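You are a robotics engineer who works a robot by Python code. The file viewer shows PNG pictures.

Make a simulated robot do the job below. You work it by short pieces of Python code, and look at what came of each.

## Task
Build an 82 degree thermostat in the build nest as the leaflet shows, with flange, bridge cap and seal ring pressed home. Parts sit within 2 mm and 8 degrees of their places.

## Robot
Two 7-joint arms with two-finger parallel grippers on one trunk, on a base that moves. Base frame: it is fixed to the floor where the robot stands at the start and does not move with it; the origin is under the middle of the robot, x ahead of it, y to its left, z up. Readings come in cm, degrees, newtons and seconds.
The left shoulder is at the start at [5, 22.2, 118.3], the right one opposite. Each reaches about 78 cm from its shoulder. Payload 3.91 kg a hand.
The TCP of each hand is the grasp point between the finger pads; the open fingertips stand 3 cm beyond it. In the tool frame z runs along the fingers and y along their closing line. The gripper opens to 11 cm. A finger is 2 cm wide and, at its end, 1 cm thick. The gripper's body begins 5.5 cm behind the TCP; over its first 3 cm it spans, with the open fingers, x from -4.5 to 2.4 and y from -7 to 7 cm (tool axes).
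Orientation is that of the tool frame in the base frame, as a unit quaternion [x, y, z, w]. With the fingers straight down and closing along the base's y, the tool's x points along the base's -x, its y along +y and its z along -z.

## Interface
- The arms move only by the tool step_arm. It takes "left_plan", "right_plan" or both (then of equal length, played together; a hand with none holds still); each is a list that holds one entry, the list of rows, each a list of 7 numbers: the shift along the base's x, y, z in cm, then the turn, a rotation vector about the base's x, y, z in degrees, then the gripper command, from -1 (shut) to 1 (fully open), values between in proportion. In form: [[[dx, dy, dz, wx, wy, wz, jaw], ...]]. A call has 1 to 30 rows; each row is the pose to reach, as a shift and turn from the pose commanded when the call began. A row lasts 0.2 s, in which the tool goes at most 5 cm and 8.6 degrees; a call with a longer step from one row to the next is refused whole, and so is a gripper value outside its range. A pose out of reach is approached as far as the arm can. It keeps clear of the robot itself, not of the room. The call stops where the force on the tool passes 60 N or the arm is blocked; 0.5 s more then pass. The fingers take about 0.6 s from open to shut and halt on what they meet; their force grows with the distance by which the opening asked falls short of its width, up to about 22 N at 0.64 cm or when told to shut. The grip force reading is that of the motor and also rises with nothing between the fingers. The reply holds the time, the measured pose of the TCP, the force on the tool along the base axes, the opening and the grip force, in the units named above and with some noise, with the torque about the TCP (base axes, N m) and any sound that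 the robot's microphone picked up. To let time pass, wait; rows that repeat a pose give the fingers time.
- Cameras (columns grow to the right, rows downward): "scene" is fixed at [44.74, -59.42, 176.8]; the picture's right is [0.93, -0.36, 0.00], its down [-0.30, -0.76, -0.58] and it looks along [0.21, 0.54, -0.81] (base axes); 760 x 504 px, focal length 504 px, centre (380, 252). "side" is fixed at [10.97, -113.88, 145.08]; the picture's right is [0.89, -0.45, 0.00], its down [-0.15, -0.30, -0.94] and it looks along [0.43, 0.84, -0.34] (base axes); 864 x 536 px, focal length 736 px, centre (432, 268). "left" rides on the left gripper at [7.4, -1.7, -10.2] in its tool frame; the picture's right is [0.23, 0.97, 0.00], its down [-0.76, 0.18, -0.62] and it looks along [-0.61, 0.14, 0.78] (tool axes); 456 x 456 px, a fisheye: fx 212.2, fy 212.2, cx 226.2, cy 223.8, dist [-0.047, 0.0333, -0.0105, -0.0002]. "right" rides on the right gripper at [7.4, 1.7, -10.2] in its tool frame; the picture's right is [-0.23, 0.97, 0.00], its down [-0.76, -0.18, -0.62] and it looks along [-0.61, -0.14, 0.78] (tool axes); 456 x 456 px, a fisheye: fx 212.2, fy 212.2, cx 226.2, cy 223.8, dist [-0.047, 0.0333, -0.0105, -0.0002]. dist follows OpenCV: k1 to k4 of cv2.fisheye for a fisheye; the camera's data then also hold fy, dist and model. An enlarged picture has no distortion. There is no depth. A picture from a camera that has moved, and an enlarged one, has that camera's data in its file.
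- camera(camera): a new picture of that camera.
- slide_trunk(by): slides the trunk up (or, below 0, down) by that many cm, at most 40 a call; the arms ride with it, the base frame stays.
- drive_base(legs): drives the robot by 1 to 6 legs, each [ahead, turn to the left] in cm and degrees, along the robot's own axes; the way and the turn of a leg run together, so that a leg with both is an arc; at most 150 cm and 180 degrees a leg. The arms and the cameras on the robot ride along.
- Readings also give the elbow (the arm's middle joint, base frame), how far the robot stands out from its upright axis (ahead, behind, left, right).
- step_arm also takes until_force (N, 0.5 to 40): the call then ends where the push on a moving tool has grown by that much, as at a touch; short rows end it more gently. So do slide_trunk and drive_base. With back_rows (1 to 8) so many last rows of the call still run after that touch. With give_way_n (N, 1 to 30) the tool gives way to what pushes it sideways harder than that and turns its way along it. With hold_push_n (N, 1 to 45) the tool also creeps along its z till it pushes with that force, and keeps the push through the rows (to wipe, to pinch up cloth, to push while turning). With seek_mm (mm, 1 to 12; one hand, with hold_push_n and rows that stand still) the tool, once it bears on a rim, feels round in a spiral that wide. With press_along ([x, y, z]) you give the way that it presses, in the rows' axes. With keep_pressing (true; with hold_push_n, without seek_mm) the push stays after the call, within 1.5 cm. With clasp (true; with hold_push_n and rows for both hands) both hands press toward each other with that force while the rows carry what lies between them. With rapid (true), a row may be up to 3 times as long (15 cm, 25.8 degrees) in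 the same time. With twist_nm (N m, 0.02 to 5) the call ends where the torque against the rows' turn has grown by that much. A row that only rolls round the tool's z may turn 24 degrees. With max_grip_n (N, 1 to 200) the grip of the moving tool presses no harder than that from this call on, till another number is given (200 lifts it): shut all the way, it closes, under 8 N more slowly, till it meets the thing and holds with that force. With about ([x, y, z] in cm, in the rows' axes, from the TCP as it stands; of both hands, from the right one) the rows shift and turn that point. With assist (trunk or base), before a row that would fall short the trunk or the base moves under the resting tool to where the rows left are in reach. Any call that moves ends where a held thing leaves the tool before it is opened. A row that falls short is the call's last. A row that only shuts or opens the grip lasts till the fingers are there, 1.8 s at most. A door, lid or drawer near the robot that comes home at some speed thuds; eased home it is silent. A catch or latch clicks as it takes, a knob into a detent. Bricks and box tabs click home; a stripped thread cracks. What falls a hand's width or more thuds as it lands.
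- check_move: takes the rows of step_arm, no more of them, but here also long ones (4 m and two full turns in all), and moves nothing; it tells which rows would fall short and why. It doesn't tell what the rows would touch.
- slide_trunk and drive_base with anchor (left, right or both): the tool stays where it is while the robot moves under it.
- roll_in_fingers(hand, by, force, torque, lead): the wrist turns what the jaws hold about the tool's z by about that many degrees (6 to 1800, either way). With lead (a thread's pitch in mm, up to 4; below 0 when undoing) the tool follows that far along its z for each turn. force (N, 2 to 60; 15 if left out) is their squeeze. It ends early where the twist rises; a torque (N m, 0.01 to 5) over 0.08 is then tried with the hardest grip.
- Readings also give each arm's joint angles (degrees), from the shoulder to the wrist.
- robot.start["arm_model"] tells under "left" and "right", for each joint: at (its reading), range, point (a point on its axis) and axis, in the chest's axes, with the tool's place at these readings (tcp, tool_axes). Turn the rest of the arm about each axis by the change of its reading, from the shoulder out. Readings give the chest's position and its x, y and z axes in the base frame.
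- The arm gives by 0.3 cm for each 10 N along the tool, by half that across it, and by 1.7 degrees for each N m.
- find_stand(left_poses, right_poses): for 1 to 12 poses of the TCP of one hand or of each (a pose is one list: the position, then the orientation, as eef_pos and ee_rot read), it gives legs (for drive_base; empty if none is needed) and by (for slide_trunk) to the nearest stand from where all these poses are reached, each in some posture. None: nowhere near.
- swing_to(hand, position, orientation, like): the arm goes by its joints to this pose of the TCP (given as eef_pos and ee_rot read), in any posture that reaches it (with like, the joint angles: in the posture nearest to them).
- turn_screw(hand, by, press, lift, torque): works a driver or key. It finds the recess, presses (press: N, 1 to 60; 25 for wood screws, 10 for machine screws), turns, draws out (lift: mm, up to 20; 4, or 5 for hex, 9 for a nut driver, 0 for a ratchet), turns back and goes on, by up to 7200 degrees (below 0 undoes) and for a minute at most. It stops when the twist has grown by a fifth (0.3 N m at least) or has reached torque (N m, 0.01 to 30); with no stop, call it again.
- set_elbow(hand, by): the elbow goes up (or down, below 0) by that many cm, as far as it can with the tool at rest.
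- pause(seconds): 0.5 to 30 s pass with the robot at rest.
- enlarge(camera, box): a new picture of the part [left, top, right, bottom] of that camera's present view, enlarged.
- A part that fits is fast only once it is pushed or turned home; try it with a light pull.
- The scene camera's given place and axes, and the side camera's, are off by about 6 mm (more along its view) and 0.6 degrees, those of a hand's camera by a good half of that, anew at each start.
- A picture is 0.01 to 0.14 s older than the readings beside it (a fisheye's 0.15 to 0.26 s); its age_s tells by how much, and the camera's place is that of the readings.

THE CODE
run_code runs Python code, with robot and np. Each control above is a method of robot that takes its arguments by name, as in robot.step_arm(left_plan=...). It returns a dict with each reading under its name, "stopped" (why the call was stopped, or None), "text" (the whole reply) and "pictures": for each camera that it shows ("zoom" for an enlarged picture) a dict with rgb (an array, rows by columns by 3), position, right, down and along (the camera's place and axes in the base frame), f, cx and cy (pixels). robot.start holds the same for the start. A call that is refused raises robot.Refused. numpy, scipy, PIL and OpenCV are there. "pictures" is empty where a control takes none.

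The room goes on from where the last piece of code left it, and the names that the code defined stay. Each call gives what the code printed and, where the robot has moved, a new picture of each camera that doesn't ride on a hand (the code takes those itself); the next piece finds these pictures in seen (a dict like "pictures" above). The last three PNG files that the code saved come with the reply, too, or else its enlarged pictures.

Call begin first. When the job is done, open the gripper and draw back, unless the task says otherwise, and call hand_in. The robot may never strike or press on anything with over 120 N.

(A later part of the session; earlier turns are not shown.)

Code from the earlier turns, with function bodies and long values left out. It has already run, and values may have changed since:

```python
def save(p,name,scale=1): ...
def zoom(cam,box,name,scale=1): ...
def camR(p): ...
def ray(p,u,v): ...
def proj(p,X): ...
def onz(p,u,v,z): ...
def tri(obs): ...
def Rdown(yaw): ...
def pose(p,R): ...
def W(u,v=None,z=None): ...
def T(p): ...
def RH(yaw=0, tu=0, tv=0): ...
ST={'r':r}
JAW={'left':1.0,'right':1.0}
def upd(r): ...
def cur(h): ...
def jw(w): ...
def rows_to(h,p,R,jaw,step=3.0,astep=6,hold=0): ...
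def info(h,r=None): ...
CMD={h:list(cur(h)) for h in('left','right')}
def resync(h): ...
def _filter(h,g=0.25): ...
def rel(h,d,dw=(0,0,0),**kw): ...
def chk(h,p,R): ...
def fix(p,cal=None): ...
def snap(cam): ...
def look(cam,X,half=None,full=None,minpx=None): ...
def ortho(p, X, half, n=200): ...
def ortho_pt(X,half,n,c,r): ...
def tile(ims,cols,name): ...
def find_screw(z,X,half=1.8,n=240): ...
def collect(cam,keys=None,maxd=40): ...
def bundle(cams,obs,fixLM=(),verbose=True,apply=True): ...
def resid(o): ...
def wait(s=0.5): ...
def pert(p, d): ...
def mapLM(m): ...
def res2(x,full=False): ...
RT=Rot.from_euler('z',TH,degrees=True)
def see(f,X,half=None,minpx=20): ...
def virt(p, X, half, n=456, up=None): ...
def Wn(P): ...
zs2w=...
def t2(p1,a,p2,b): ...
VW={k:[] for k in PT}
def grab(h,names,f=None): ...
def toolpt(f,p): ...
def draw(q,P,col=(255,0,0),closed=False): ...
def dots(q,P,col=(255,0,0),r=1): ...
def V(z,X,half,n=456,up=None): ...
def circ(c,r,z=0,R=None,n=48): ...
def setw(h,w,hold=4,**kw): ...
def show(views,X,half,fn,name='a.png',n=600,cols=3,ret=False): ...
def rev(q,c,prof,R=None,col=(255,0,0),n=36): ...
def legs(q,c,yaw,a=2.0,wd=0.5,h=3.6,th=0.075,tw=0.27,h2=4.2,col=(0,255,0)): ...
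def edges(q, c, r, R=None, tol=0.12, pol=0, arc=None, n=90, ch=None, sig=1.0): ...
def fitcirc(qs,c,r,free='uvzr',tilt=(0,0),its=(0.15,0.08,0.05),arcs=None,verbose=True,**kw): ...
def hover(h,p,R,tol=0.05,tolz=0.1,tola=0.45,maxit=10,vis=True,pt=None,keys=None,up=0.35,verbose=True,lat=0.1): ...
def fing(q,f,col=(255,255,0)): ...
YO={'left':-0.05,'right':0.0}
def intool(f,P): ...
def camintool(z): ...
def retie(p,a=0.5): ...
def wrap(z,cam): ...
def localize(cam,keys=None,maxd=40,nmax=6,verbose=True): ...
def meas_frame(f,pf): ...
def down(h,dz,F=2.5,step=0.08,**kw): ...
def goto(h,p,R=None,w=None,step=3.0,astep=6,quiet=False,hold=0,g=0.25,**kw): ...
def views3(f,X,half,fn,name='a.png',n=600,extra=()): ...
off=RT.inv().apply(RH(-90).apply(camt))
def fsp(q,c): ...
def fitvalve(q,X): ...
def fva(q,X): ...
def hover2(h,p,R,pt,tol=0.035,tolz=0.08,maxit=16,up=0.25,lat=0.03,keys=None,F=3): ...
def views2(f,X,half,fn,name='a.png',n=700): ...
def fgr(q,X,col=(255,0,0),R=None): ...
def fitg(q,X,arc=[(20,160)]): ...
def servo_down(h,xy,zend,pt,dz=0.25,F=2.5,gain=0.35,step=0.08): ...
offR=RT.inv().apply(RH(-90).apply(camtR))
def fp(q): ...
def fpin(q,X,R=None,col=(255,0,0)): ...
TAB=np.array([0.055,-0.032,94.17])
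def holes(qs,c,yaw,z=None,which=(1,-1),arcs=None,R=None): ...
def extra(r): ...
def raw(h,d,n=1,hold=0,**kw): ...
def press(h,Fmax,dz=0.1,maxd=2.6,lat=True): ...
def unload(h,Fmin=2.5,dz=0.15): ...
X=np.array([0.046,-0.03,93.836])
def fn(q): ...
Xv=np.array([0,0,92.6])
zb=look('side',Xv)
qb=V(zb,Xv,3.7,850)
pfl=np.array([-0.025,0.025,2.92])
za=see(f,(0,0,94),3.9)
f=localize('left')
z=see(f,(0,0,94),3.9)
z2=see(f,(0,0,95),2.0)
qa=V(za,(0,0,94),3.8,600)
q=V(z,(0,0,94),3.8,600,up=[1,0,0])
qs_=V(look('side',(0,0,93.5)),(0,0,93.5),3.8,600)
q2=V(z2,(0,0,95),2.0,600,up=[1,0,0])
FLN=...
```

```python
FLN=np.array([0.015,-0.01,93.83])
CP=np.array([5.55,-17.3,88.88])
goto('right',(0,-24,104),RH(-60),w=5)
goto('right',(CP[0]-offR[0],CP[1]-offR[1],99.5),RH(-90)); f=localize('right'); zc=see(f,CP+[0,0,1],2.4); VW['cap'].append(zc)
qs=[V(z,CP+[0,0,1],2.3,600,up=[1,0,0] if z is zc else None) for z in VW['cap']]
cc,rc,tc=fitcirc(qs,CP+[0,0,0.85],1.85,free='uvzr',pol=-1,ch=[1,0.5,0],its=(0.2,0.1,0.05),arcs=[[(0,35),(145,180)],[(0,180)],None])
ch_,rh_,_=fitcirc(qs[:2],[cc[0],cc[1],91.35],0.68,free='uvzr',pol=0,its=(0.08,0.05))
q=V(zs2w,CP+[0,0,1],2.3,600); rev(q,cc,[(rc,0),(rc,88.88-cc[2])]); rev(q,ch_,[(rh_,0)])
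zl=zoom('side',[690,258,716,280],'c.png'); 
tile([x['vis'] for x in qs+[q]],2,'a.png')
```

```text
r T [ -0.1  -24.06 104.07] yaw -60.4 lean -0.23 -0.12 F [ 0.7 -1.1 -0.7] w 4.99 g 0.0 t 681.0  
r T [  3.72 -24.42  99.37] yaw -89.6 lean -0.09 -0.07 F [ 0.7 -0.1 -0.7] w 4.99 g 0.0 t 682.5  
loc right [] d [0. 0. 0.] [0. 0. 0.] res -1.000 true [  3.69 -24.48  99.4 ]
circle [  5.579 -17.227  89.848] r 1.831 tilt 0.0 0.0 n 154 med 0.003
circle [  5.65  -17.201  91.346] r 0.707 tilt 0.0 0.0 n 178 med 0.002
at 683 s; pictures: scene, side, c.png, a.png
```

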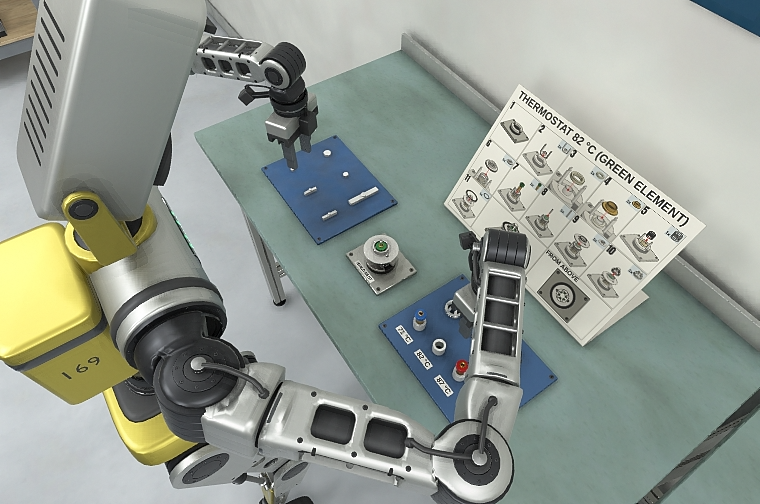

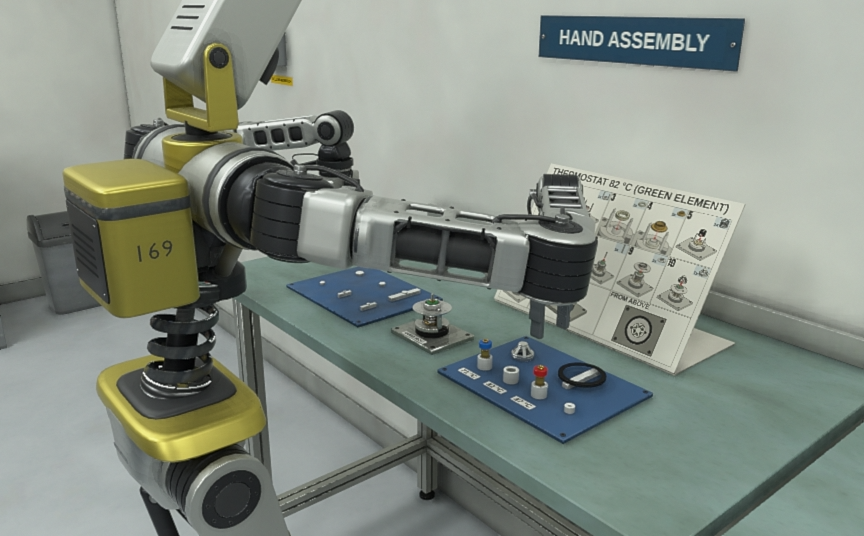

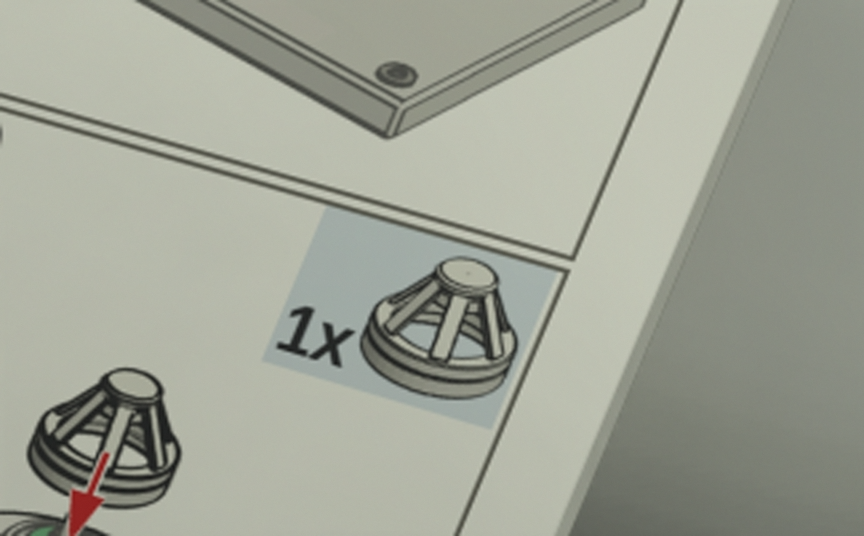

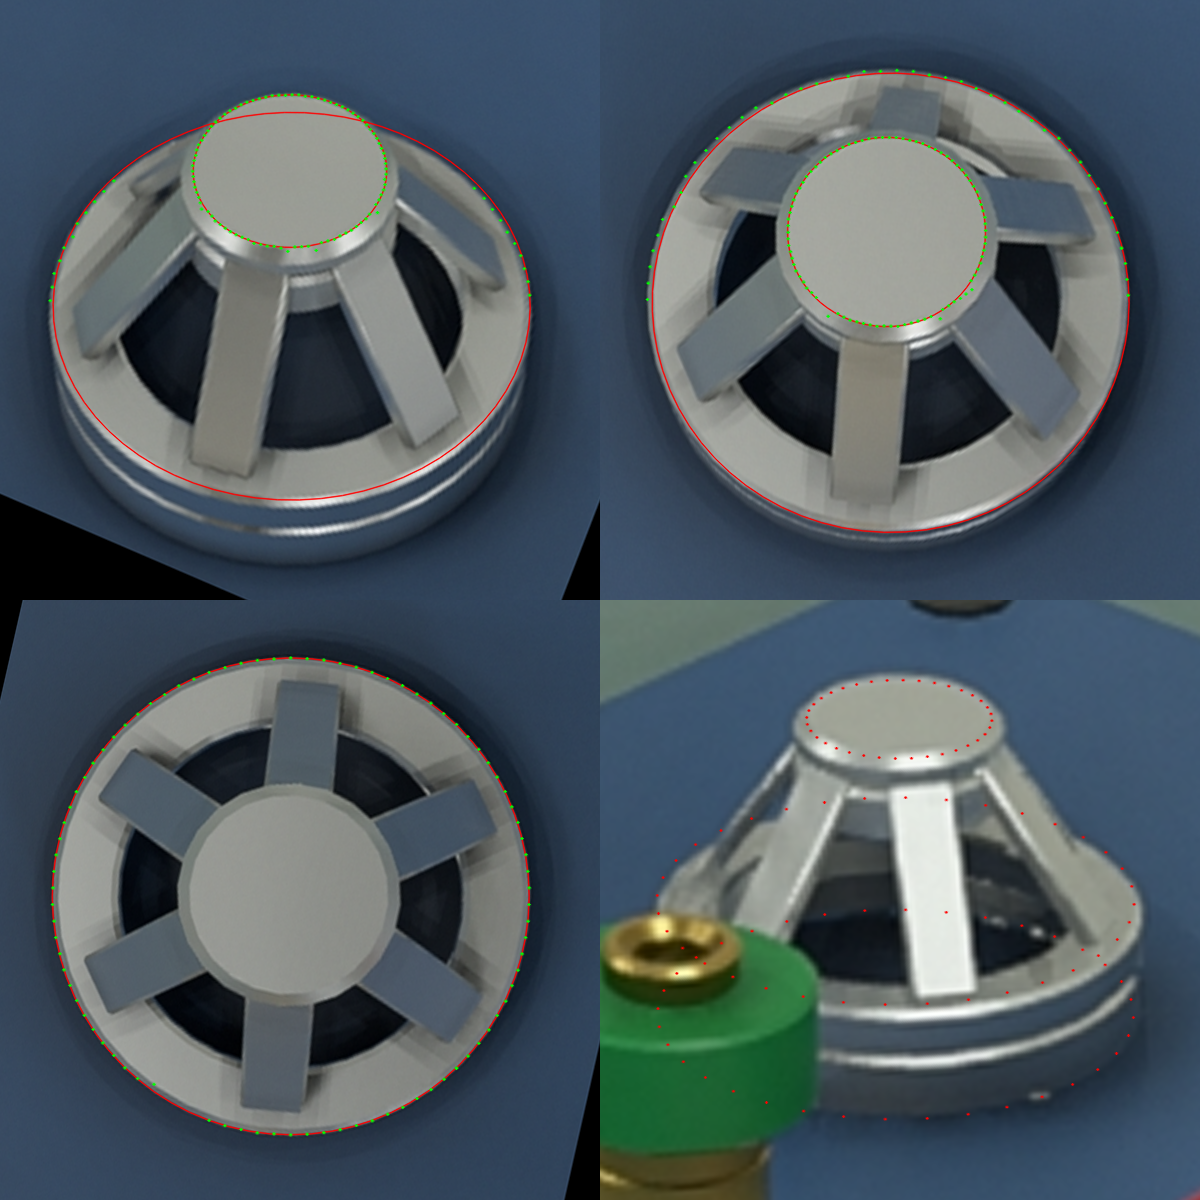

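```python
CT=ch_.copy()   # top face centre
Rc=RH(-65)
goto('right',(CT[0],CT[1],97),Rc,w=4.7)
f=localize('right'); z=see(f,CT-[0,0,1],2.5); q=V(z,CT-[0,0,1],2.3,600)
def fittop(q,X,free='uv'): return fitcirc([q],X,0.707,free=free,pol=0,its=(0.07,0.04))[0]
fittop(q,CT); ims=[q['vis']]
goto('right',(CT[0],CT[1],92.5),Rc,step=0.5,until_force=3)
f=hover('right',CT,Rc,pt=(0,YO['right'],0.65),tol=0.06,tolz=0.07,tola=0.3,maxit=20); print(f['n'])
setw('right',4.25); setw('right',0,hold=6,max_grip_n=200)
f=localize('right'); z=see(f,CT-[0,0,1],2.5); q=V(z,CT-[0,0,1],2.3,600); c1=fittop(q,CT); pc=intool(f,c1); print(pc)
def fcap(q,X,R=None,col=(255,0,0)): rev(q,X,[(0.707,0),(1.85,-1.63),(1.85,-2.45)],R=R,col=col)
fcap(q,c1); ims.append(q['vis']); tile(ims,2,'a.png')
```

```text
r T [  5.67 -17.33  97.16] yaw -64.8 lean 0.39 0.13 F [1.2 0.5 0.2] w 4.7 g 0.2 t 684.4  
loc right ['b2', 'a2'] d [-0.02  0.07 -0.1 ] [ 0.   -0.    0.02] res 0.001 true [  5.6  -17.21  97.06]
circle [  5.636 -17.223  91.346] r 0.707 tilt 0.0 0.0 n 90 med 0.002
r T [  5.72 -17.1   92.4 ] yaw -64.8 lean 0.32 0.04 F [ 0.1 -0.1  0.4] w 4.7 g 0.0 t 687.2  
hover right tries 2 err [-0.034 -0.047 -0.018] rot [ 0.05  0.08 -0.08] d [-0.02 -0.   -0.01]
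r T [  5.69 -17.26  91.92] yaw -65.0 lean 0.00 0.00 F [0.3 0.  0.2] w 4.7 g 0.1 t 690.2  
1
r T [  5.69 -17.26  91.92] yaw -65.0 lean 0.00 0.00 F [ 0.1 -0.2  0. ] w 4.27 g 0.1 t 691.4  
r T [  5.69 -17.26  91.91] yaw -65.0 lean 0.00 0.00 F [-0.  0. -0.] w 3.61 g 21.6 t 693.0  
loc right ['b2'] d [-0.02 -0.   -0.01] [-0.  0.  0.] res 0.000 true [  5.59 -17.26  91.97]
circle [  5.607 -17.241  91.346] r 0.707 tilt 0.0 0.0 n 86 med 0.002
[0.011 0.022 0.621]
at 694 s; pictures: scene, side, a.png
```

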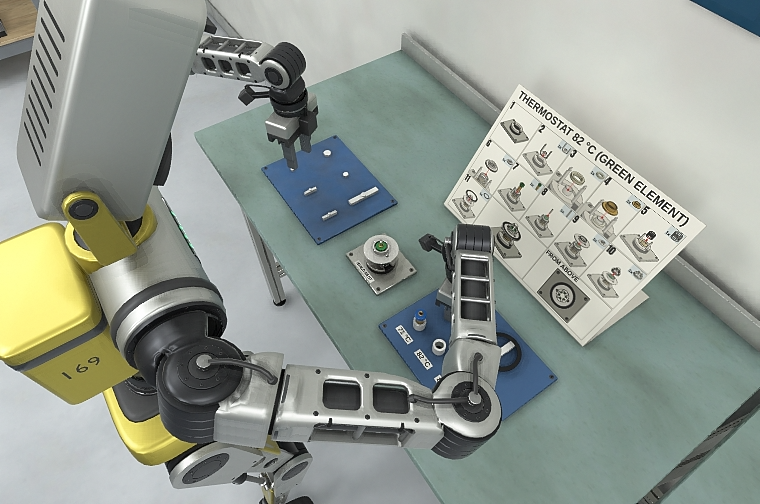

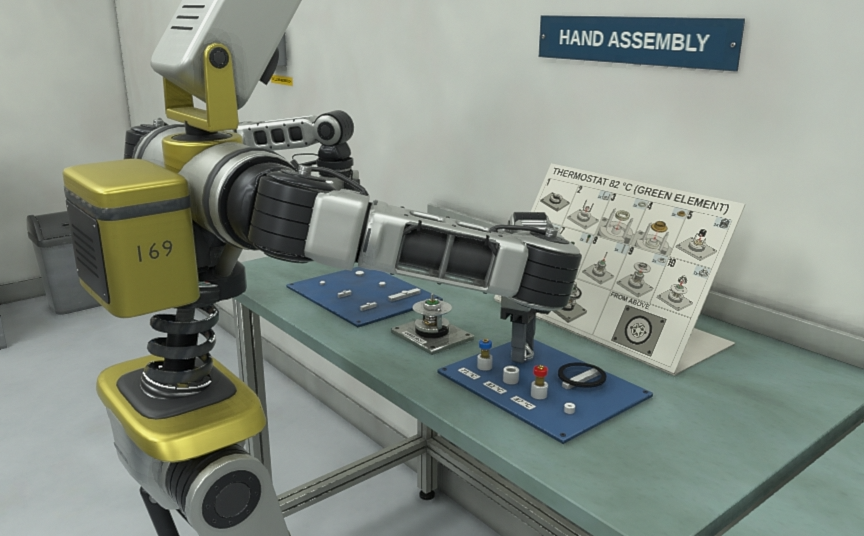

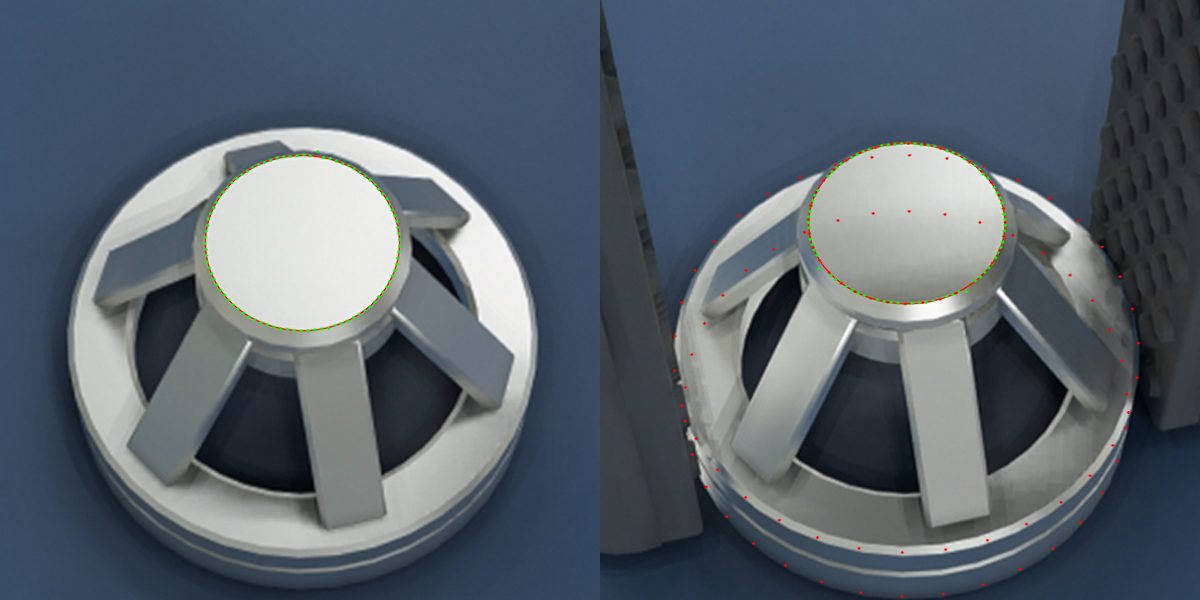

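```python
pcb=pc+np.array([0,0,2.47])
rel('right',(0,0,1.5),step=0.3); goto('right',(5.6,-17.2,101),Rc,step=1.5)
goto('right',(0,0,101),RH(-90),step=2)
f=hover('right',(FLN[0],FLN[1],96.9),RH(-90),pt=pcb,tol=0.08,tolz=0.15,tola=0.3,maxit=20); print(f['n'])
X=toolpt(f,pc); z=see(f,X-[0,0,1],2.6); q=V(z,X-[0,0,1],2.5,600); c1=fittop(q,X); print(intool(f,c1))
assert np.linalg.norm(intool(f,c1)-pc)<0.05
f,st=servo_down('right',FLN[:2],95.25,pcb,dz=0.4)
assert not st
f=hover2('right',(FLN[0]+0.005,FLN[1]-0.005,95.03),None,pcb,tol=0.03,tolz=0.07,maxit=20)
X=toolpt(f,pc)
def fn(q): fcap(q,X); rev(q,FLN,[(3.497,0),(1.6,0.97)],col=(0,255,0))
views2(f,X-[0,0,2],3.0,fn,n=850)
```

```text
r T [  5.64 -17.27  93.57] yaw -65.2 lean 0.00 0.00 F [-1.1  0.5  0.2] w 3.61 g 21.7 t 694.8  
r T [  5.63 -17.33 101.05] yaw -65.0 lean -0.07 -0.09 F [-0.6  0.6 -0.8] w 3.61 g 22.1 t 696.5  
r T [  0.11  -0.04 100.95] yaw -89.9 lean -0.22 0.27 F [ 0.1  0.9 -0.5] w 3.61 g 21.7 t 699.0  
hover right tries 2 err [-0.     0.029  0.092] rot [-0.14 -0.21  0.14] d [0.03 0.01 0.07]
r T [ 0.03  0.05 99.92] yaw -89.8 lean -0.30 0.20 F [-0.2 -0.1 -0.4] w 3.61 g 22.3 t 701.7  
3
circle [ 0.007  0.021 99.462] r 0.707 tilt 0.0 0.0 n 88 med 0.002
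[0.008 0.024 0.621]
    [ 0.013  0.001 96.64 ] F [ 0.2  0.  -0.5] n 3  []
    [ 0.005  0.026 96.257] F [-0.2  0.1 -0.1] n 3  []
    [ 0.019  0.037 95.853] F [ 0.5 -0.3 -0.6] n 3  []
    [ 0.013  0.024 95.478] F [-0.  -0.6 -0.6] n 3  []
    [ 0.015  0.02  95.24 ] F [-0.3 -0.3 -0.3] n 3  []
hover2 tries 1 err [-0.022  0.006 -0.04 ] n 3
r T [ 0.1  -0.09 98.06] yaw -89.8 lean -0.30 0.20 F [-0.1 -0.5 -0.4] w 3.61 g 21.6 t 713.1
at 713 s; pictures: scene, side, a.png
```

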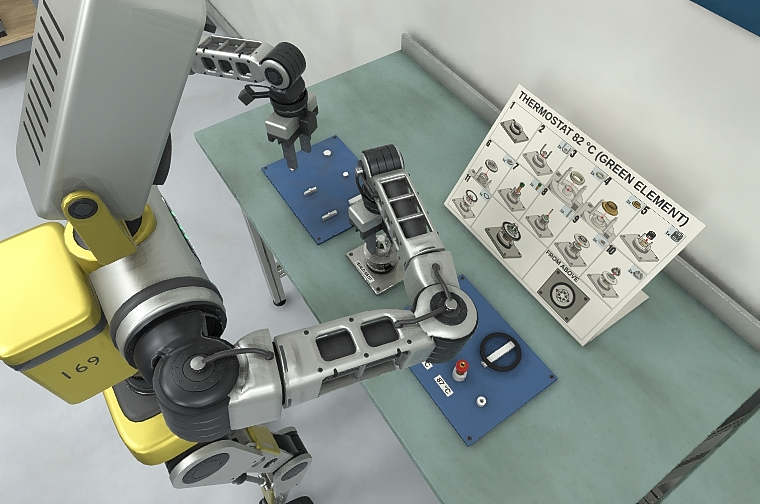

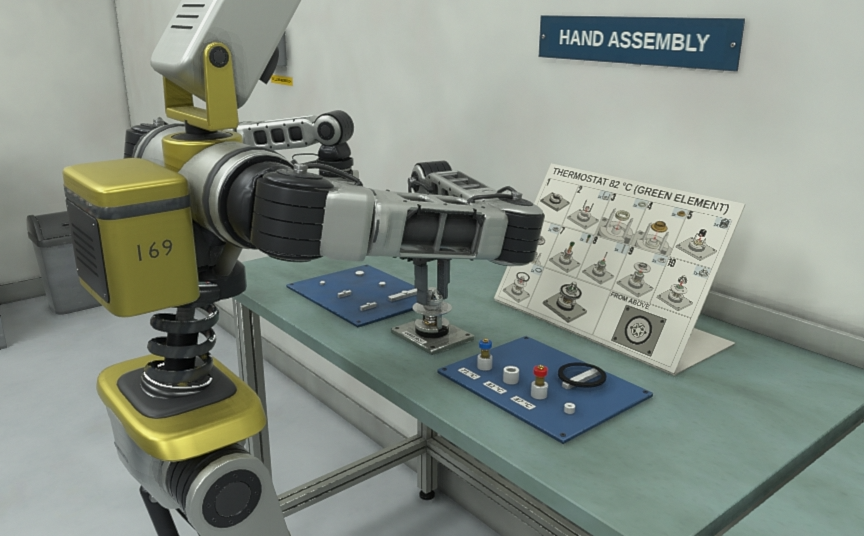

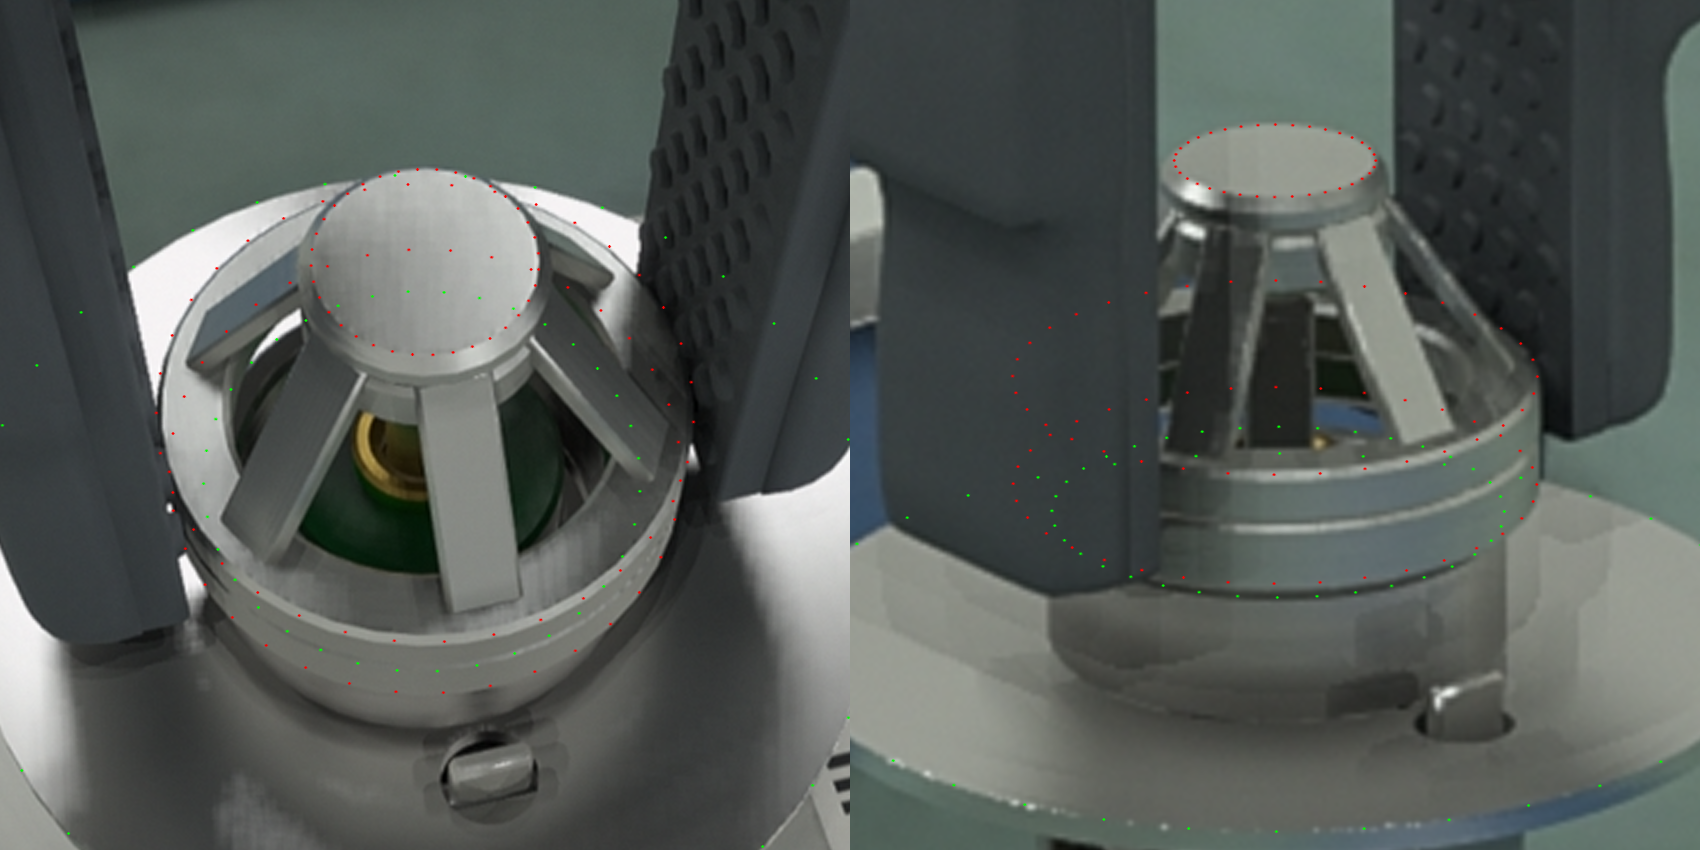

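```python
f,st=servo_down('right',FLN[:2]+[0.005,-0.005],94.1,pcb,dz=0.22,F=3,step=0.055)
X=toolpt(f,pc); print(X)
views2(f,X-[0,0,2],3.0,fn,n=850)
```

```text
[-0.004 -0.017 94.793] F [-0.1 -0.2 -0.4] n 3  []
    [-0.001 -0.018 94.557] F [ 0.1 -0.  -0.2] n 3  []
    [ 0.059 -0.036 94.385] F [-0.7 -0.   2. ] n 3  []
    [ 0.032 -0.022 94.392] F [-0.5  0.1  0.4] n 3 STOP []
[ 0.028 -0.018 96.862]
at 721 s; pictures: scene, side, a.png
```

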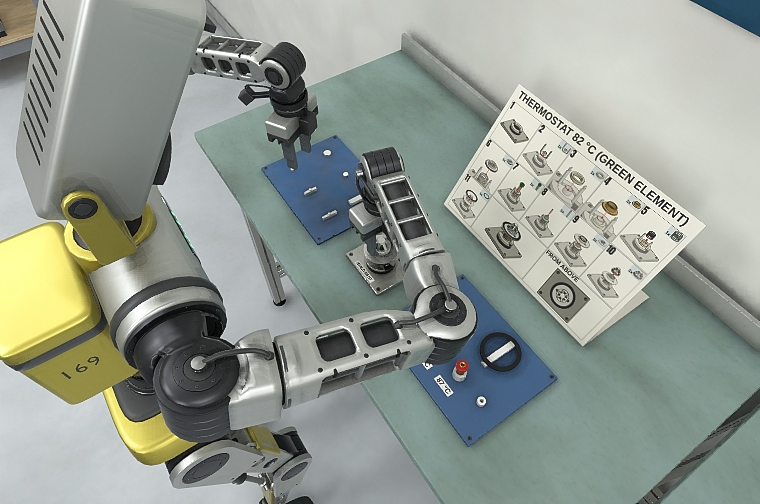

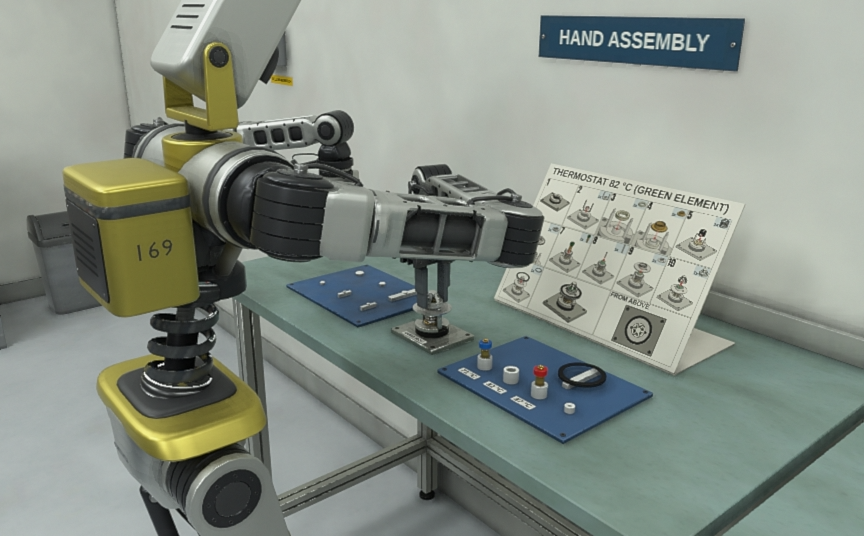

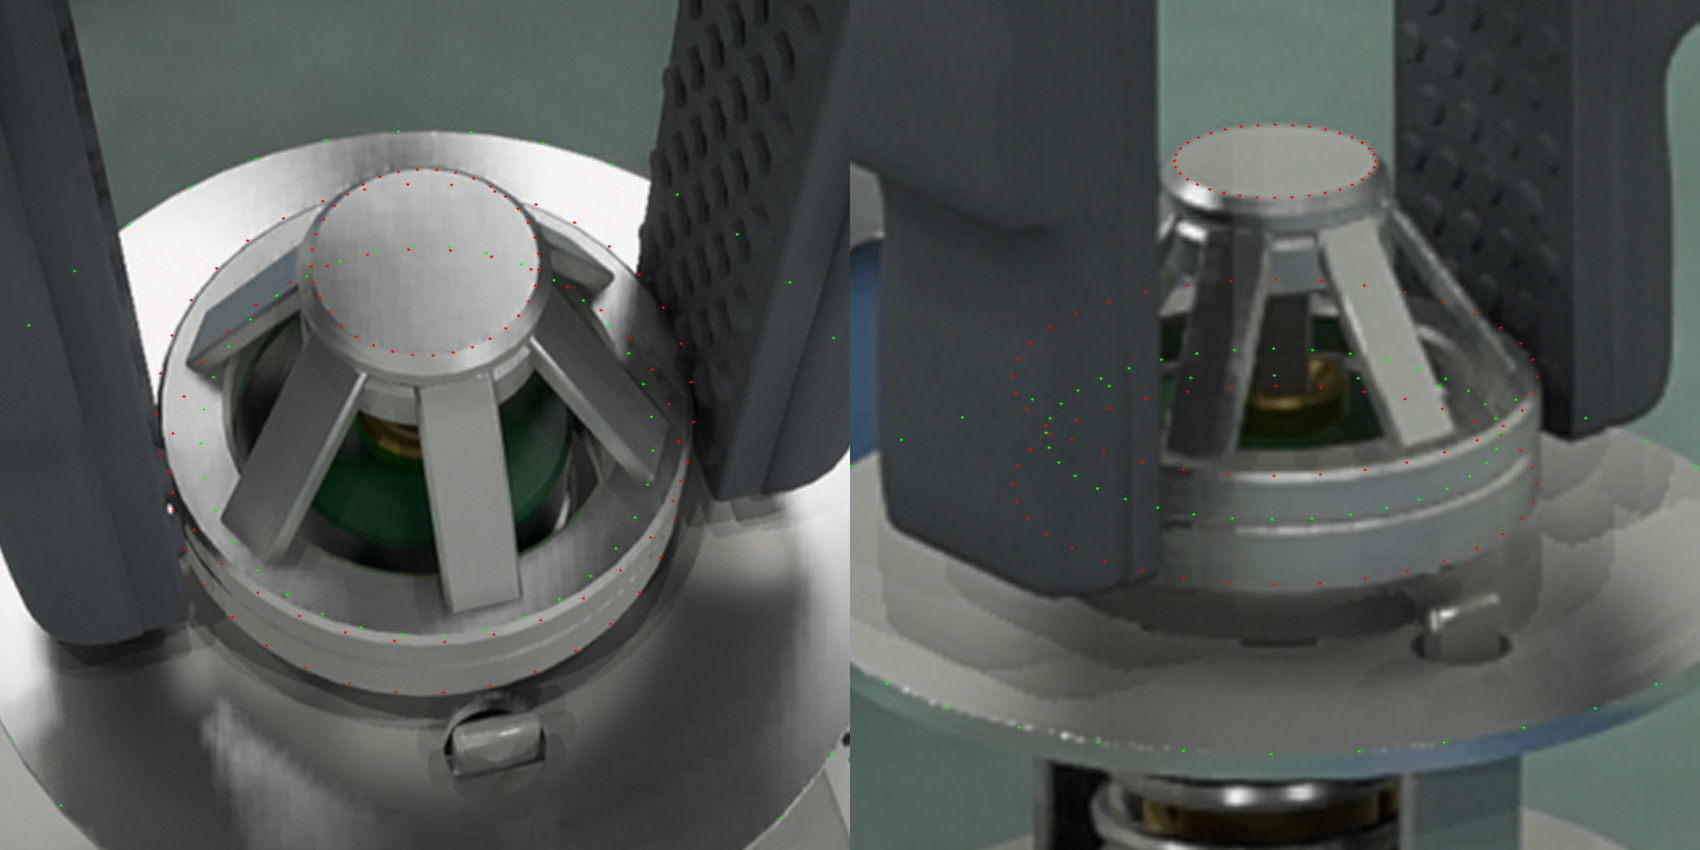

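```python
CAPT=X.copy()
setw('right',4.8,hold=5)
goto('right',(CAPT[0],CAPT[1],101),RH(-90),step=0.7)
setw('right',0.05,hold=6)
f=hover('right',(CAPT[0],CAPT[1],97.3),RH(-90),pt=(0,YO['right'],2.97),tol=0.07,tolz=0.15,tola=0.35,maxit=12)
r=down('right',0.7,F=2.5,step=0.06)
f=localize('right'); print(toolpt(f,(0,0.03,2.97)))
tot=press('right',32); r=wait(1); info('right')
f=localize('right'); print(toolpt(f,(0,0.03,2.97)))
unload('right')
rel('right',(0,0,1.5),step=0.5); setw('right',4.8,hold=6)
f=localize('right'); X=CAPT
views2(f,X-[0,0,2],3.0,fn,n=850)
```

```text
r T [ 0.    0.03 97.39] yaw -89.8 lean -0.16 0.02 F [-0.1  0.  -0. ] w 4.8 g 0.0 t 722.1  ['heard: snap']
r T [ -0.04   0.12 100.77] yaw -89.8 lean -0.23 0.11 F [-0.3 -0.   1. ] w 4.8 g 0.0 t 723.7  
r T [ -0.03   0.12 100.8 ] yaw -89.8 lean -0.16 0.02 F [-0.1 -0.2  0.1] w 0.02 g 16.8 t 725.5  
hover right tries 1 err [-0.043  0.018 -0.009] rot [-0.09 -0.1   0.14] d [0.01 0.07 0.05]
r T [  0.04  -0.06 100.08] yaw -89.8 lean -0.16 0.02 F [-0.1  0.2  0. ] w 0.02 g 17.5 t 726.8  
down: stopped  
r T [-0.02 -0.06 99.75] yaw -89.8 lean -0.16 0.02 F [-0.3  0.  -0.3] w 0.02 g 17.4 t 730.2  
loc right ['bn', 'an', 'cn', 'b2'] d [-0.07 -0.04  0.03] [-0.01 -0.01 -0.02] res 0.006 true [-0.1  -0.08 99.85]
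[-0.068 -0.078 96.878]
  cmd -0.10 tcp [ 0.07 -0.07 99.76] F [ 0.2 -0.7  2.2] M [ 0.    0.   -0.01] w 0.02 
  cmd -0.20 tcp [ 0.06 -0.06 99.75] F [-0.4  0.2  4.7] M [-0.02  0.   -0.01] w 0.02 
  cmd -0.30 tcp [ 0.06 -0.06 99.75] F [-0.  -1.   6.4] M [-0.03 -0.01 -0.02] w 0.02 
  cmd -0.40 tcp [ 0.06 -0.05 99.75] F [-0.3 -0.6  8.4] M [-0.01  0.02 -0.02] w 0.02 
  cmd -0.50 tcp [ 0.06 -0.05 99.75] F [-0.5 -1.4 10.3] M [-0.03  0.01  0.05] w 0.02 
  cmd -0.60 tcp [ 0.05 -0.05 99.74] F [ 0.3 -1.9 12.2] M [-0.07 -0.01  0.02] w 0.02 
  cmd -0.70 tcp [ 0.06 -0.04 99.74] F [-0.9 -2.4 14.2] M [-0.07  0.02  0.  ] w 0.02 
  cmd -0.80 tcp [ 0.07 -0.04 99.74] F [-1.2 -2.5 16.1] M [-0.09  0.02 -0.02] w 0.02 
  cmd -0.90 tcp [ 0.07 -0.04 99.74] F [-1.2 -2.3 17.9] M [-0.09  0.09  0.03] w 0.02 
  cmd -1.00 tcp [ 0.07 -0.04 99.74] F [-1.1 -2.6 18.1] M [-0.07  0.05 -0.02] w 0.02 
  cmd -1.10 tcp [ 0.05 -0.05 99.73] F [-0.  -1.6 21.5] M [-0.05  0.01 -0.05] w 0.02 
  cmd -1.20 tcp [ 0.05 -0.05 99.73] F [-0.6 -2.2 23.1] M [-0.07 -0.03 -0.03] w 0.02 
  cmd -1.30 tcp [ 0.05 -0.05 99.73] F [-0.5 -1.7 25.8] M [-0.12  0.01 -0.03] w 0.02 
  cmd -1.40 tcp [ 0.05 -0.05 99.72] F [-1.2 -1.9 27.8] M [-0.12  0.06  0.02] w 0.02 
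  cmd -1.50 tcp [ 0.05 -0.06 99.72] F [-1.5 -0.2 28.9] M [-0.04  0.08  0.02] w 0.02 
  cmd -1.60 tcp [ 0.05 -0.06 99.72] F [-1.2  0.  31. ] M [-0.06  0.04 -0.03] w 0.02 
  cmd -1.70 tcp [ 0.03 -0.06 99.72] F [-0.5 -1.3 32.7] M [-0.13  0.07 -0.02] w 0.02 
r T [ 0.03 -0.06 99.72] yaw -89.9 lean -0.93 -0.31 F [-0.6 -1.3 32.6] w 0.02 g 17.1 t 747.0  
loc right ['bn', 'an', 'cn', 'dn', 'b2'] d [0.03 0.11 0.01] [-0.01 -0.04  0.  ] res 0.012 true [-0.09 -0.03 99.8 ]
[-0.016 -0.016 96.827]
unloaded 11 [-0.014 -0.171 99.7  ]
r T [-0.08 -0.23 99.72] yaw -89.9 lean -0.23 0.11 F [0.4 1.3 2.1] w 0.02 g 17.5 t 755.2  
r T [ -0.12  -0.15 101.24] yaw -89.9 lean -0.07 0.09 F [ 0.5 -0.3 -0.4] w 0.02 g 17.2 t 756.2  
r T [ -0.11  -0.16 101.26] yaw -89.9 lean -0.07 0.09 F [0.  0.1 0.1] w 4.85 g 0.0 t 757.7  
loc right ['bn', 'an', 'dn', 'a2', 'b2'] d [-0.03  0.01 -0.02] [-0.01  0.    0.01] res 0.004 true [ -0.15  -0.21 101.24]
at 758 s; pictures: scene, side, a.png
```

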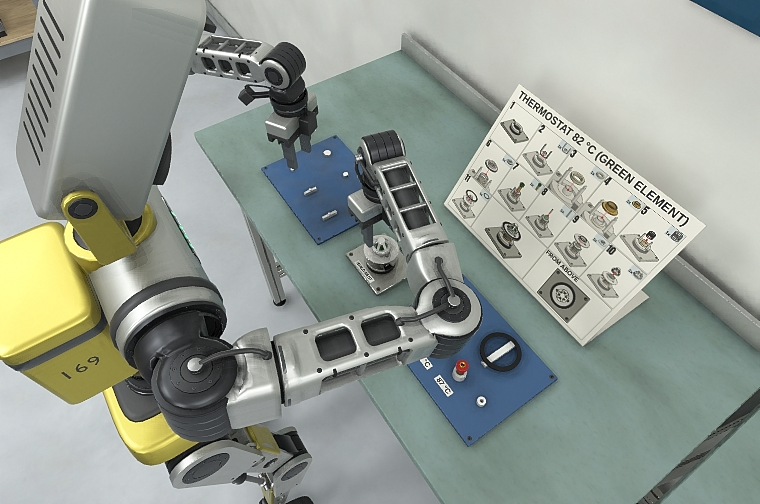

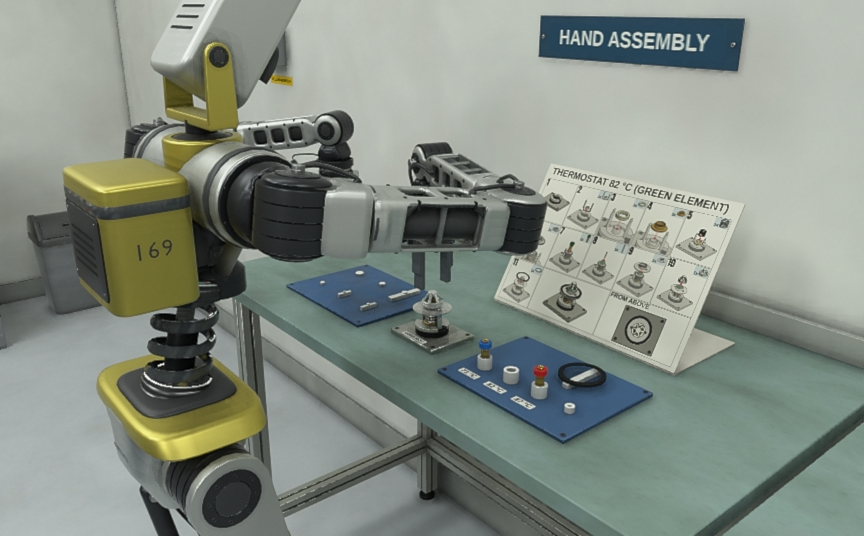

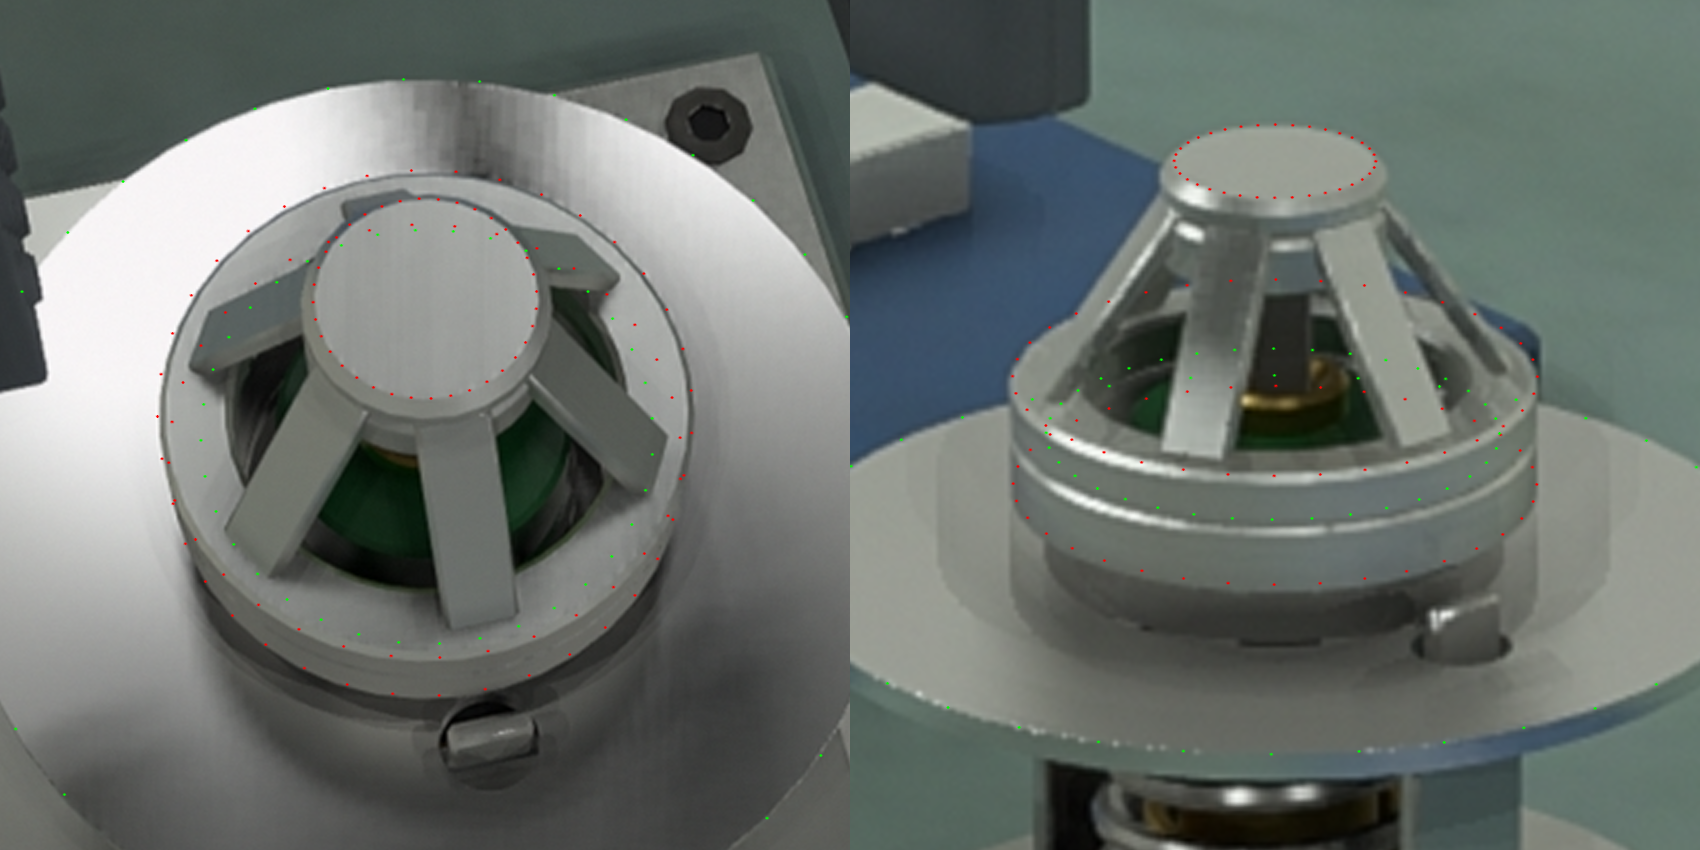

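```python
HEARD=[]
def upd(r):
    if 'left_eef_pos' in r: ST['r']=r
    for l in r['text'].split('\n'):
        if l.startswith('heard'): HEARD.append((r.get('clock'),l)); print('   >>>',r.get('clock'),l)
    return r
goto('right',(CAPT[0],CAPT[1],98),RH(-90),step=0.5,until_force=3)
f=hover('right',CAPT,RH(-90),pt=(0,YO['right'],0.62),tol=0.04,tolz=0.1,tola=0.3,maxit=20)
setw('right',4.25); setw('right',0,hold=6,max_grip_n=200)
Xv=np.array([0,0,93.4]); za=look('side',Xv)
r=rel('right',(0,0,0.28),step=0.05,until_force=6); f=localize('right'); info('right')
zb=look('side',Xv)
qa=V(za,Xv,4.2,850); qb=V(zb,Xv,4.2,850)
for q in(qa,qb): rev(q,FLN,[(3.497,0)],col=(0,255,0)); rev(q,CAPT,[(0.707,0)])
tile([qa['vis'],qb['vis']],2,'a.png')
```

```text
r T [ 0.02 -0.07 98.14] yaw -89.9 lean -0.07 0.09 F [ 0.2 -0.5  0.2] w 4.85 g 0.0 t 760.0  
hover right tries 2 err [-0.012  0.003 -0.02 ] rot [ 0.1   0.14 -0.18] d [-0.04  0.02  0.02]
r T [ 0.11  0.01 97.4 ] yaw -90.1 lean 0.16 -0.02 F [ 0.5  0.  -0.1] w 4.85 g 0.1 t 763.0  
r T [ 0.11  0.02 97.4 ] yaw -90.1 lean 0.16 -0.02 F [ 0.1 -0.1 -0. ] w 4.23 g 0.0 t 764.2  
r T [ 0.11  0.02 97.4 ] yaw -90.1 lean 0.14 -0.18 F [ 0.2 -0.1  0.1] w 3.63 g 22.2 t 765.8  
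r T [ 0.18  0.11 97.67] yaw -90.1 lean 0.16 -0.02 F [-0.2  0.4 -3.1] w 3.63 g 22.2 t 767.8  
loc right ['bn', 'an', 'b2'] d [-0.09 -0.07  0.04] [-0.01 -0.01 -0.02] res 0.013 true [ 0.03 -0.04 97.71]
r T [ 0.18  0.11 97.67] yaw -90.1 lean 0.16 -0.02 F [ 0.1 -0.1 -2.6] w 3.63 g 21.9 t 768.3
at 768 s; pictures: scene, side, a.png
```

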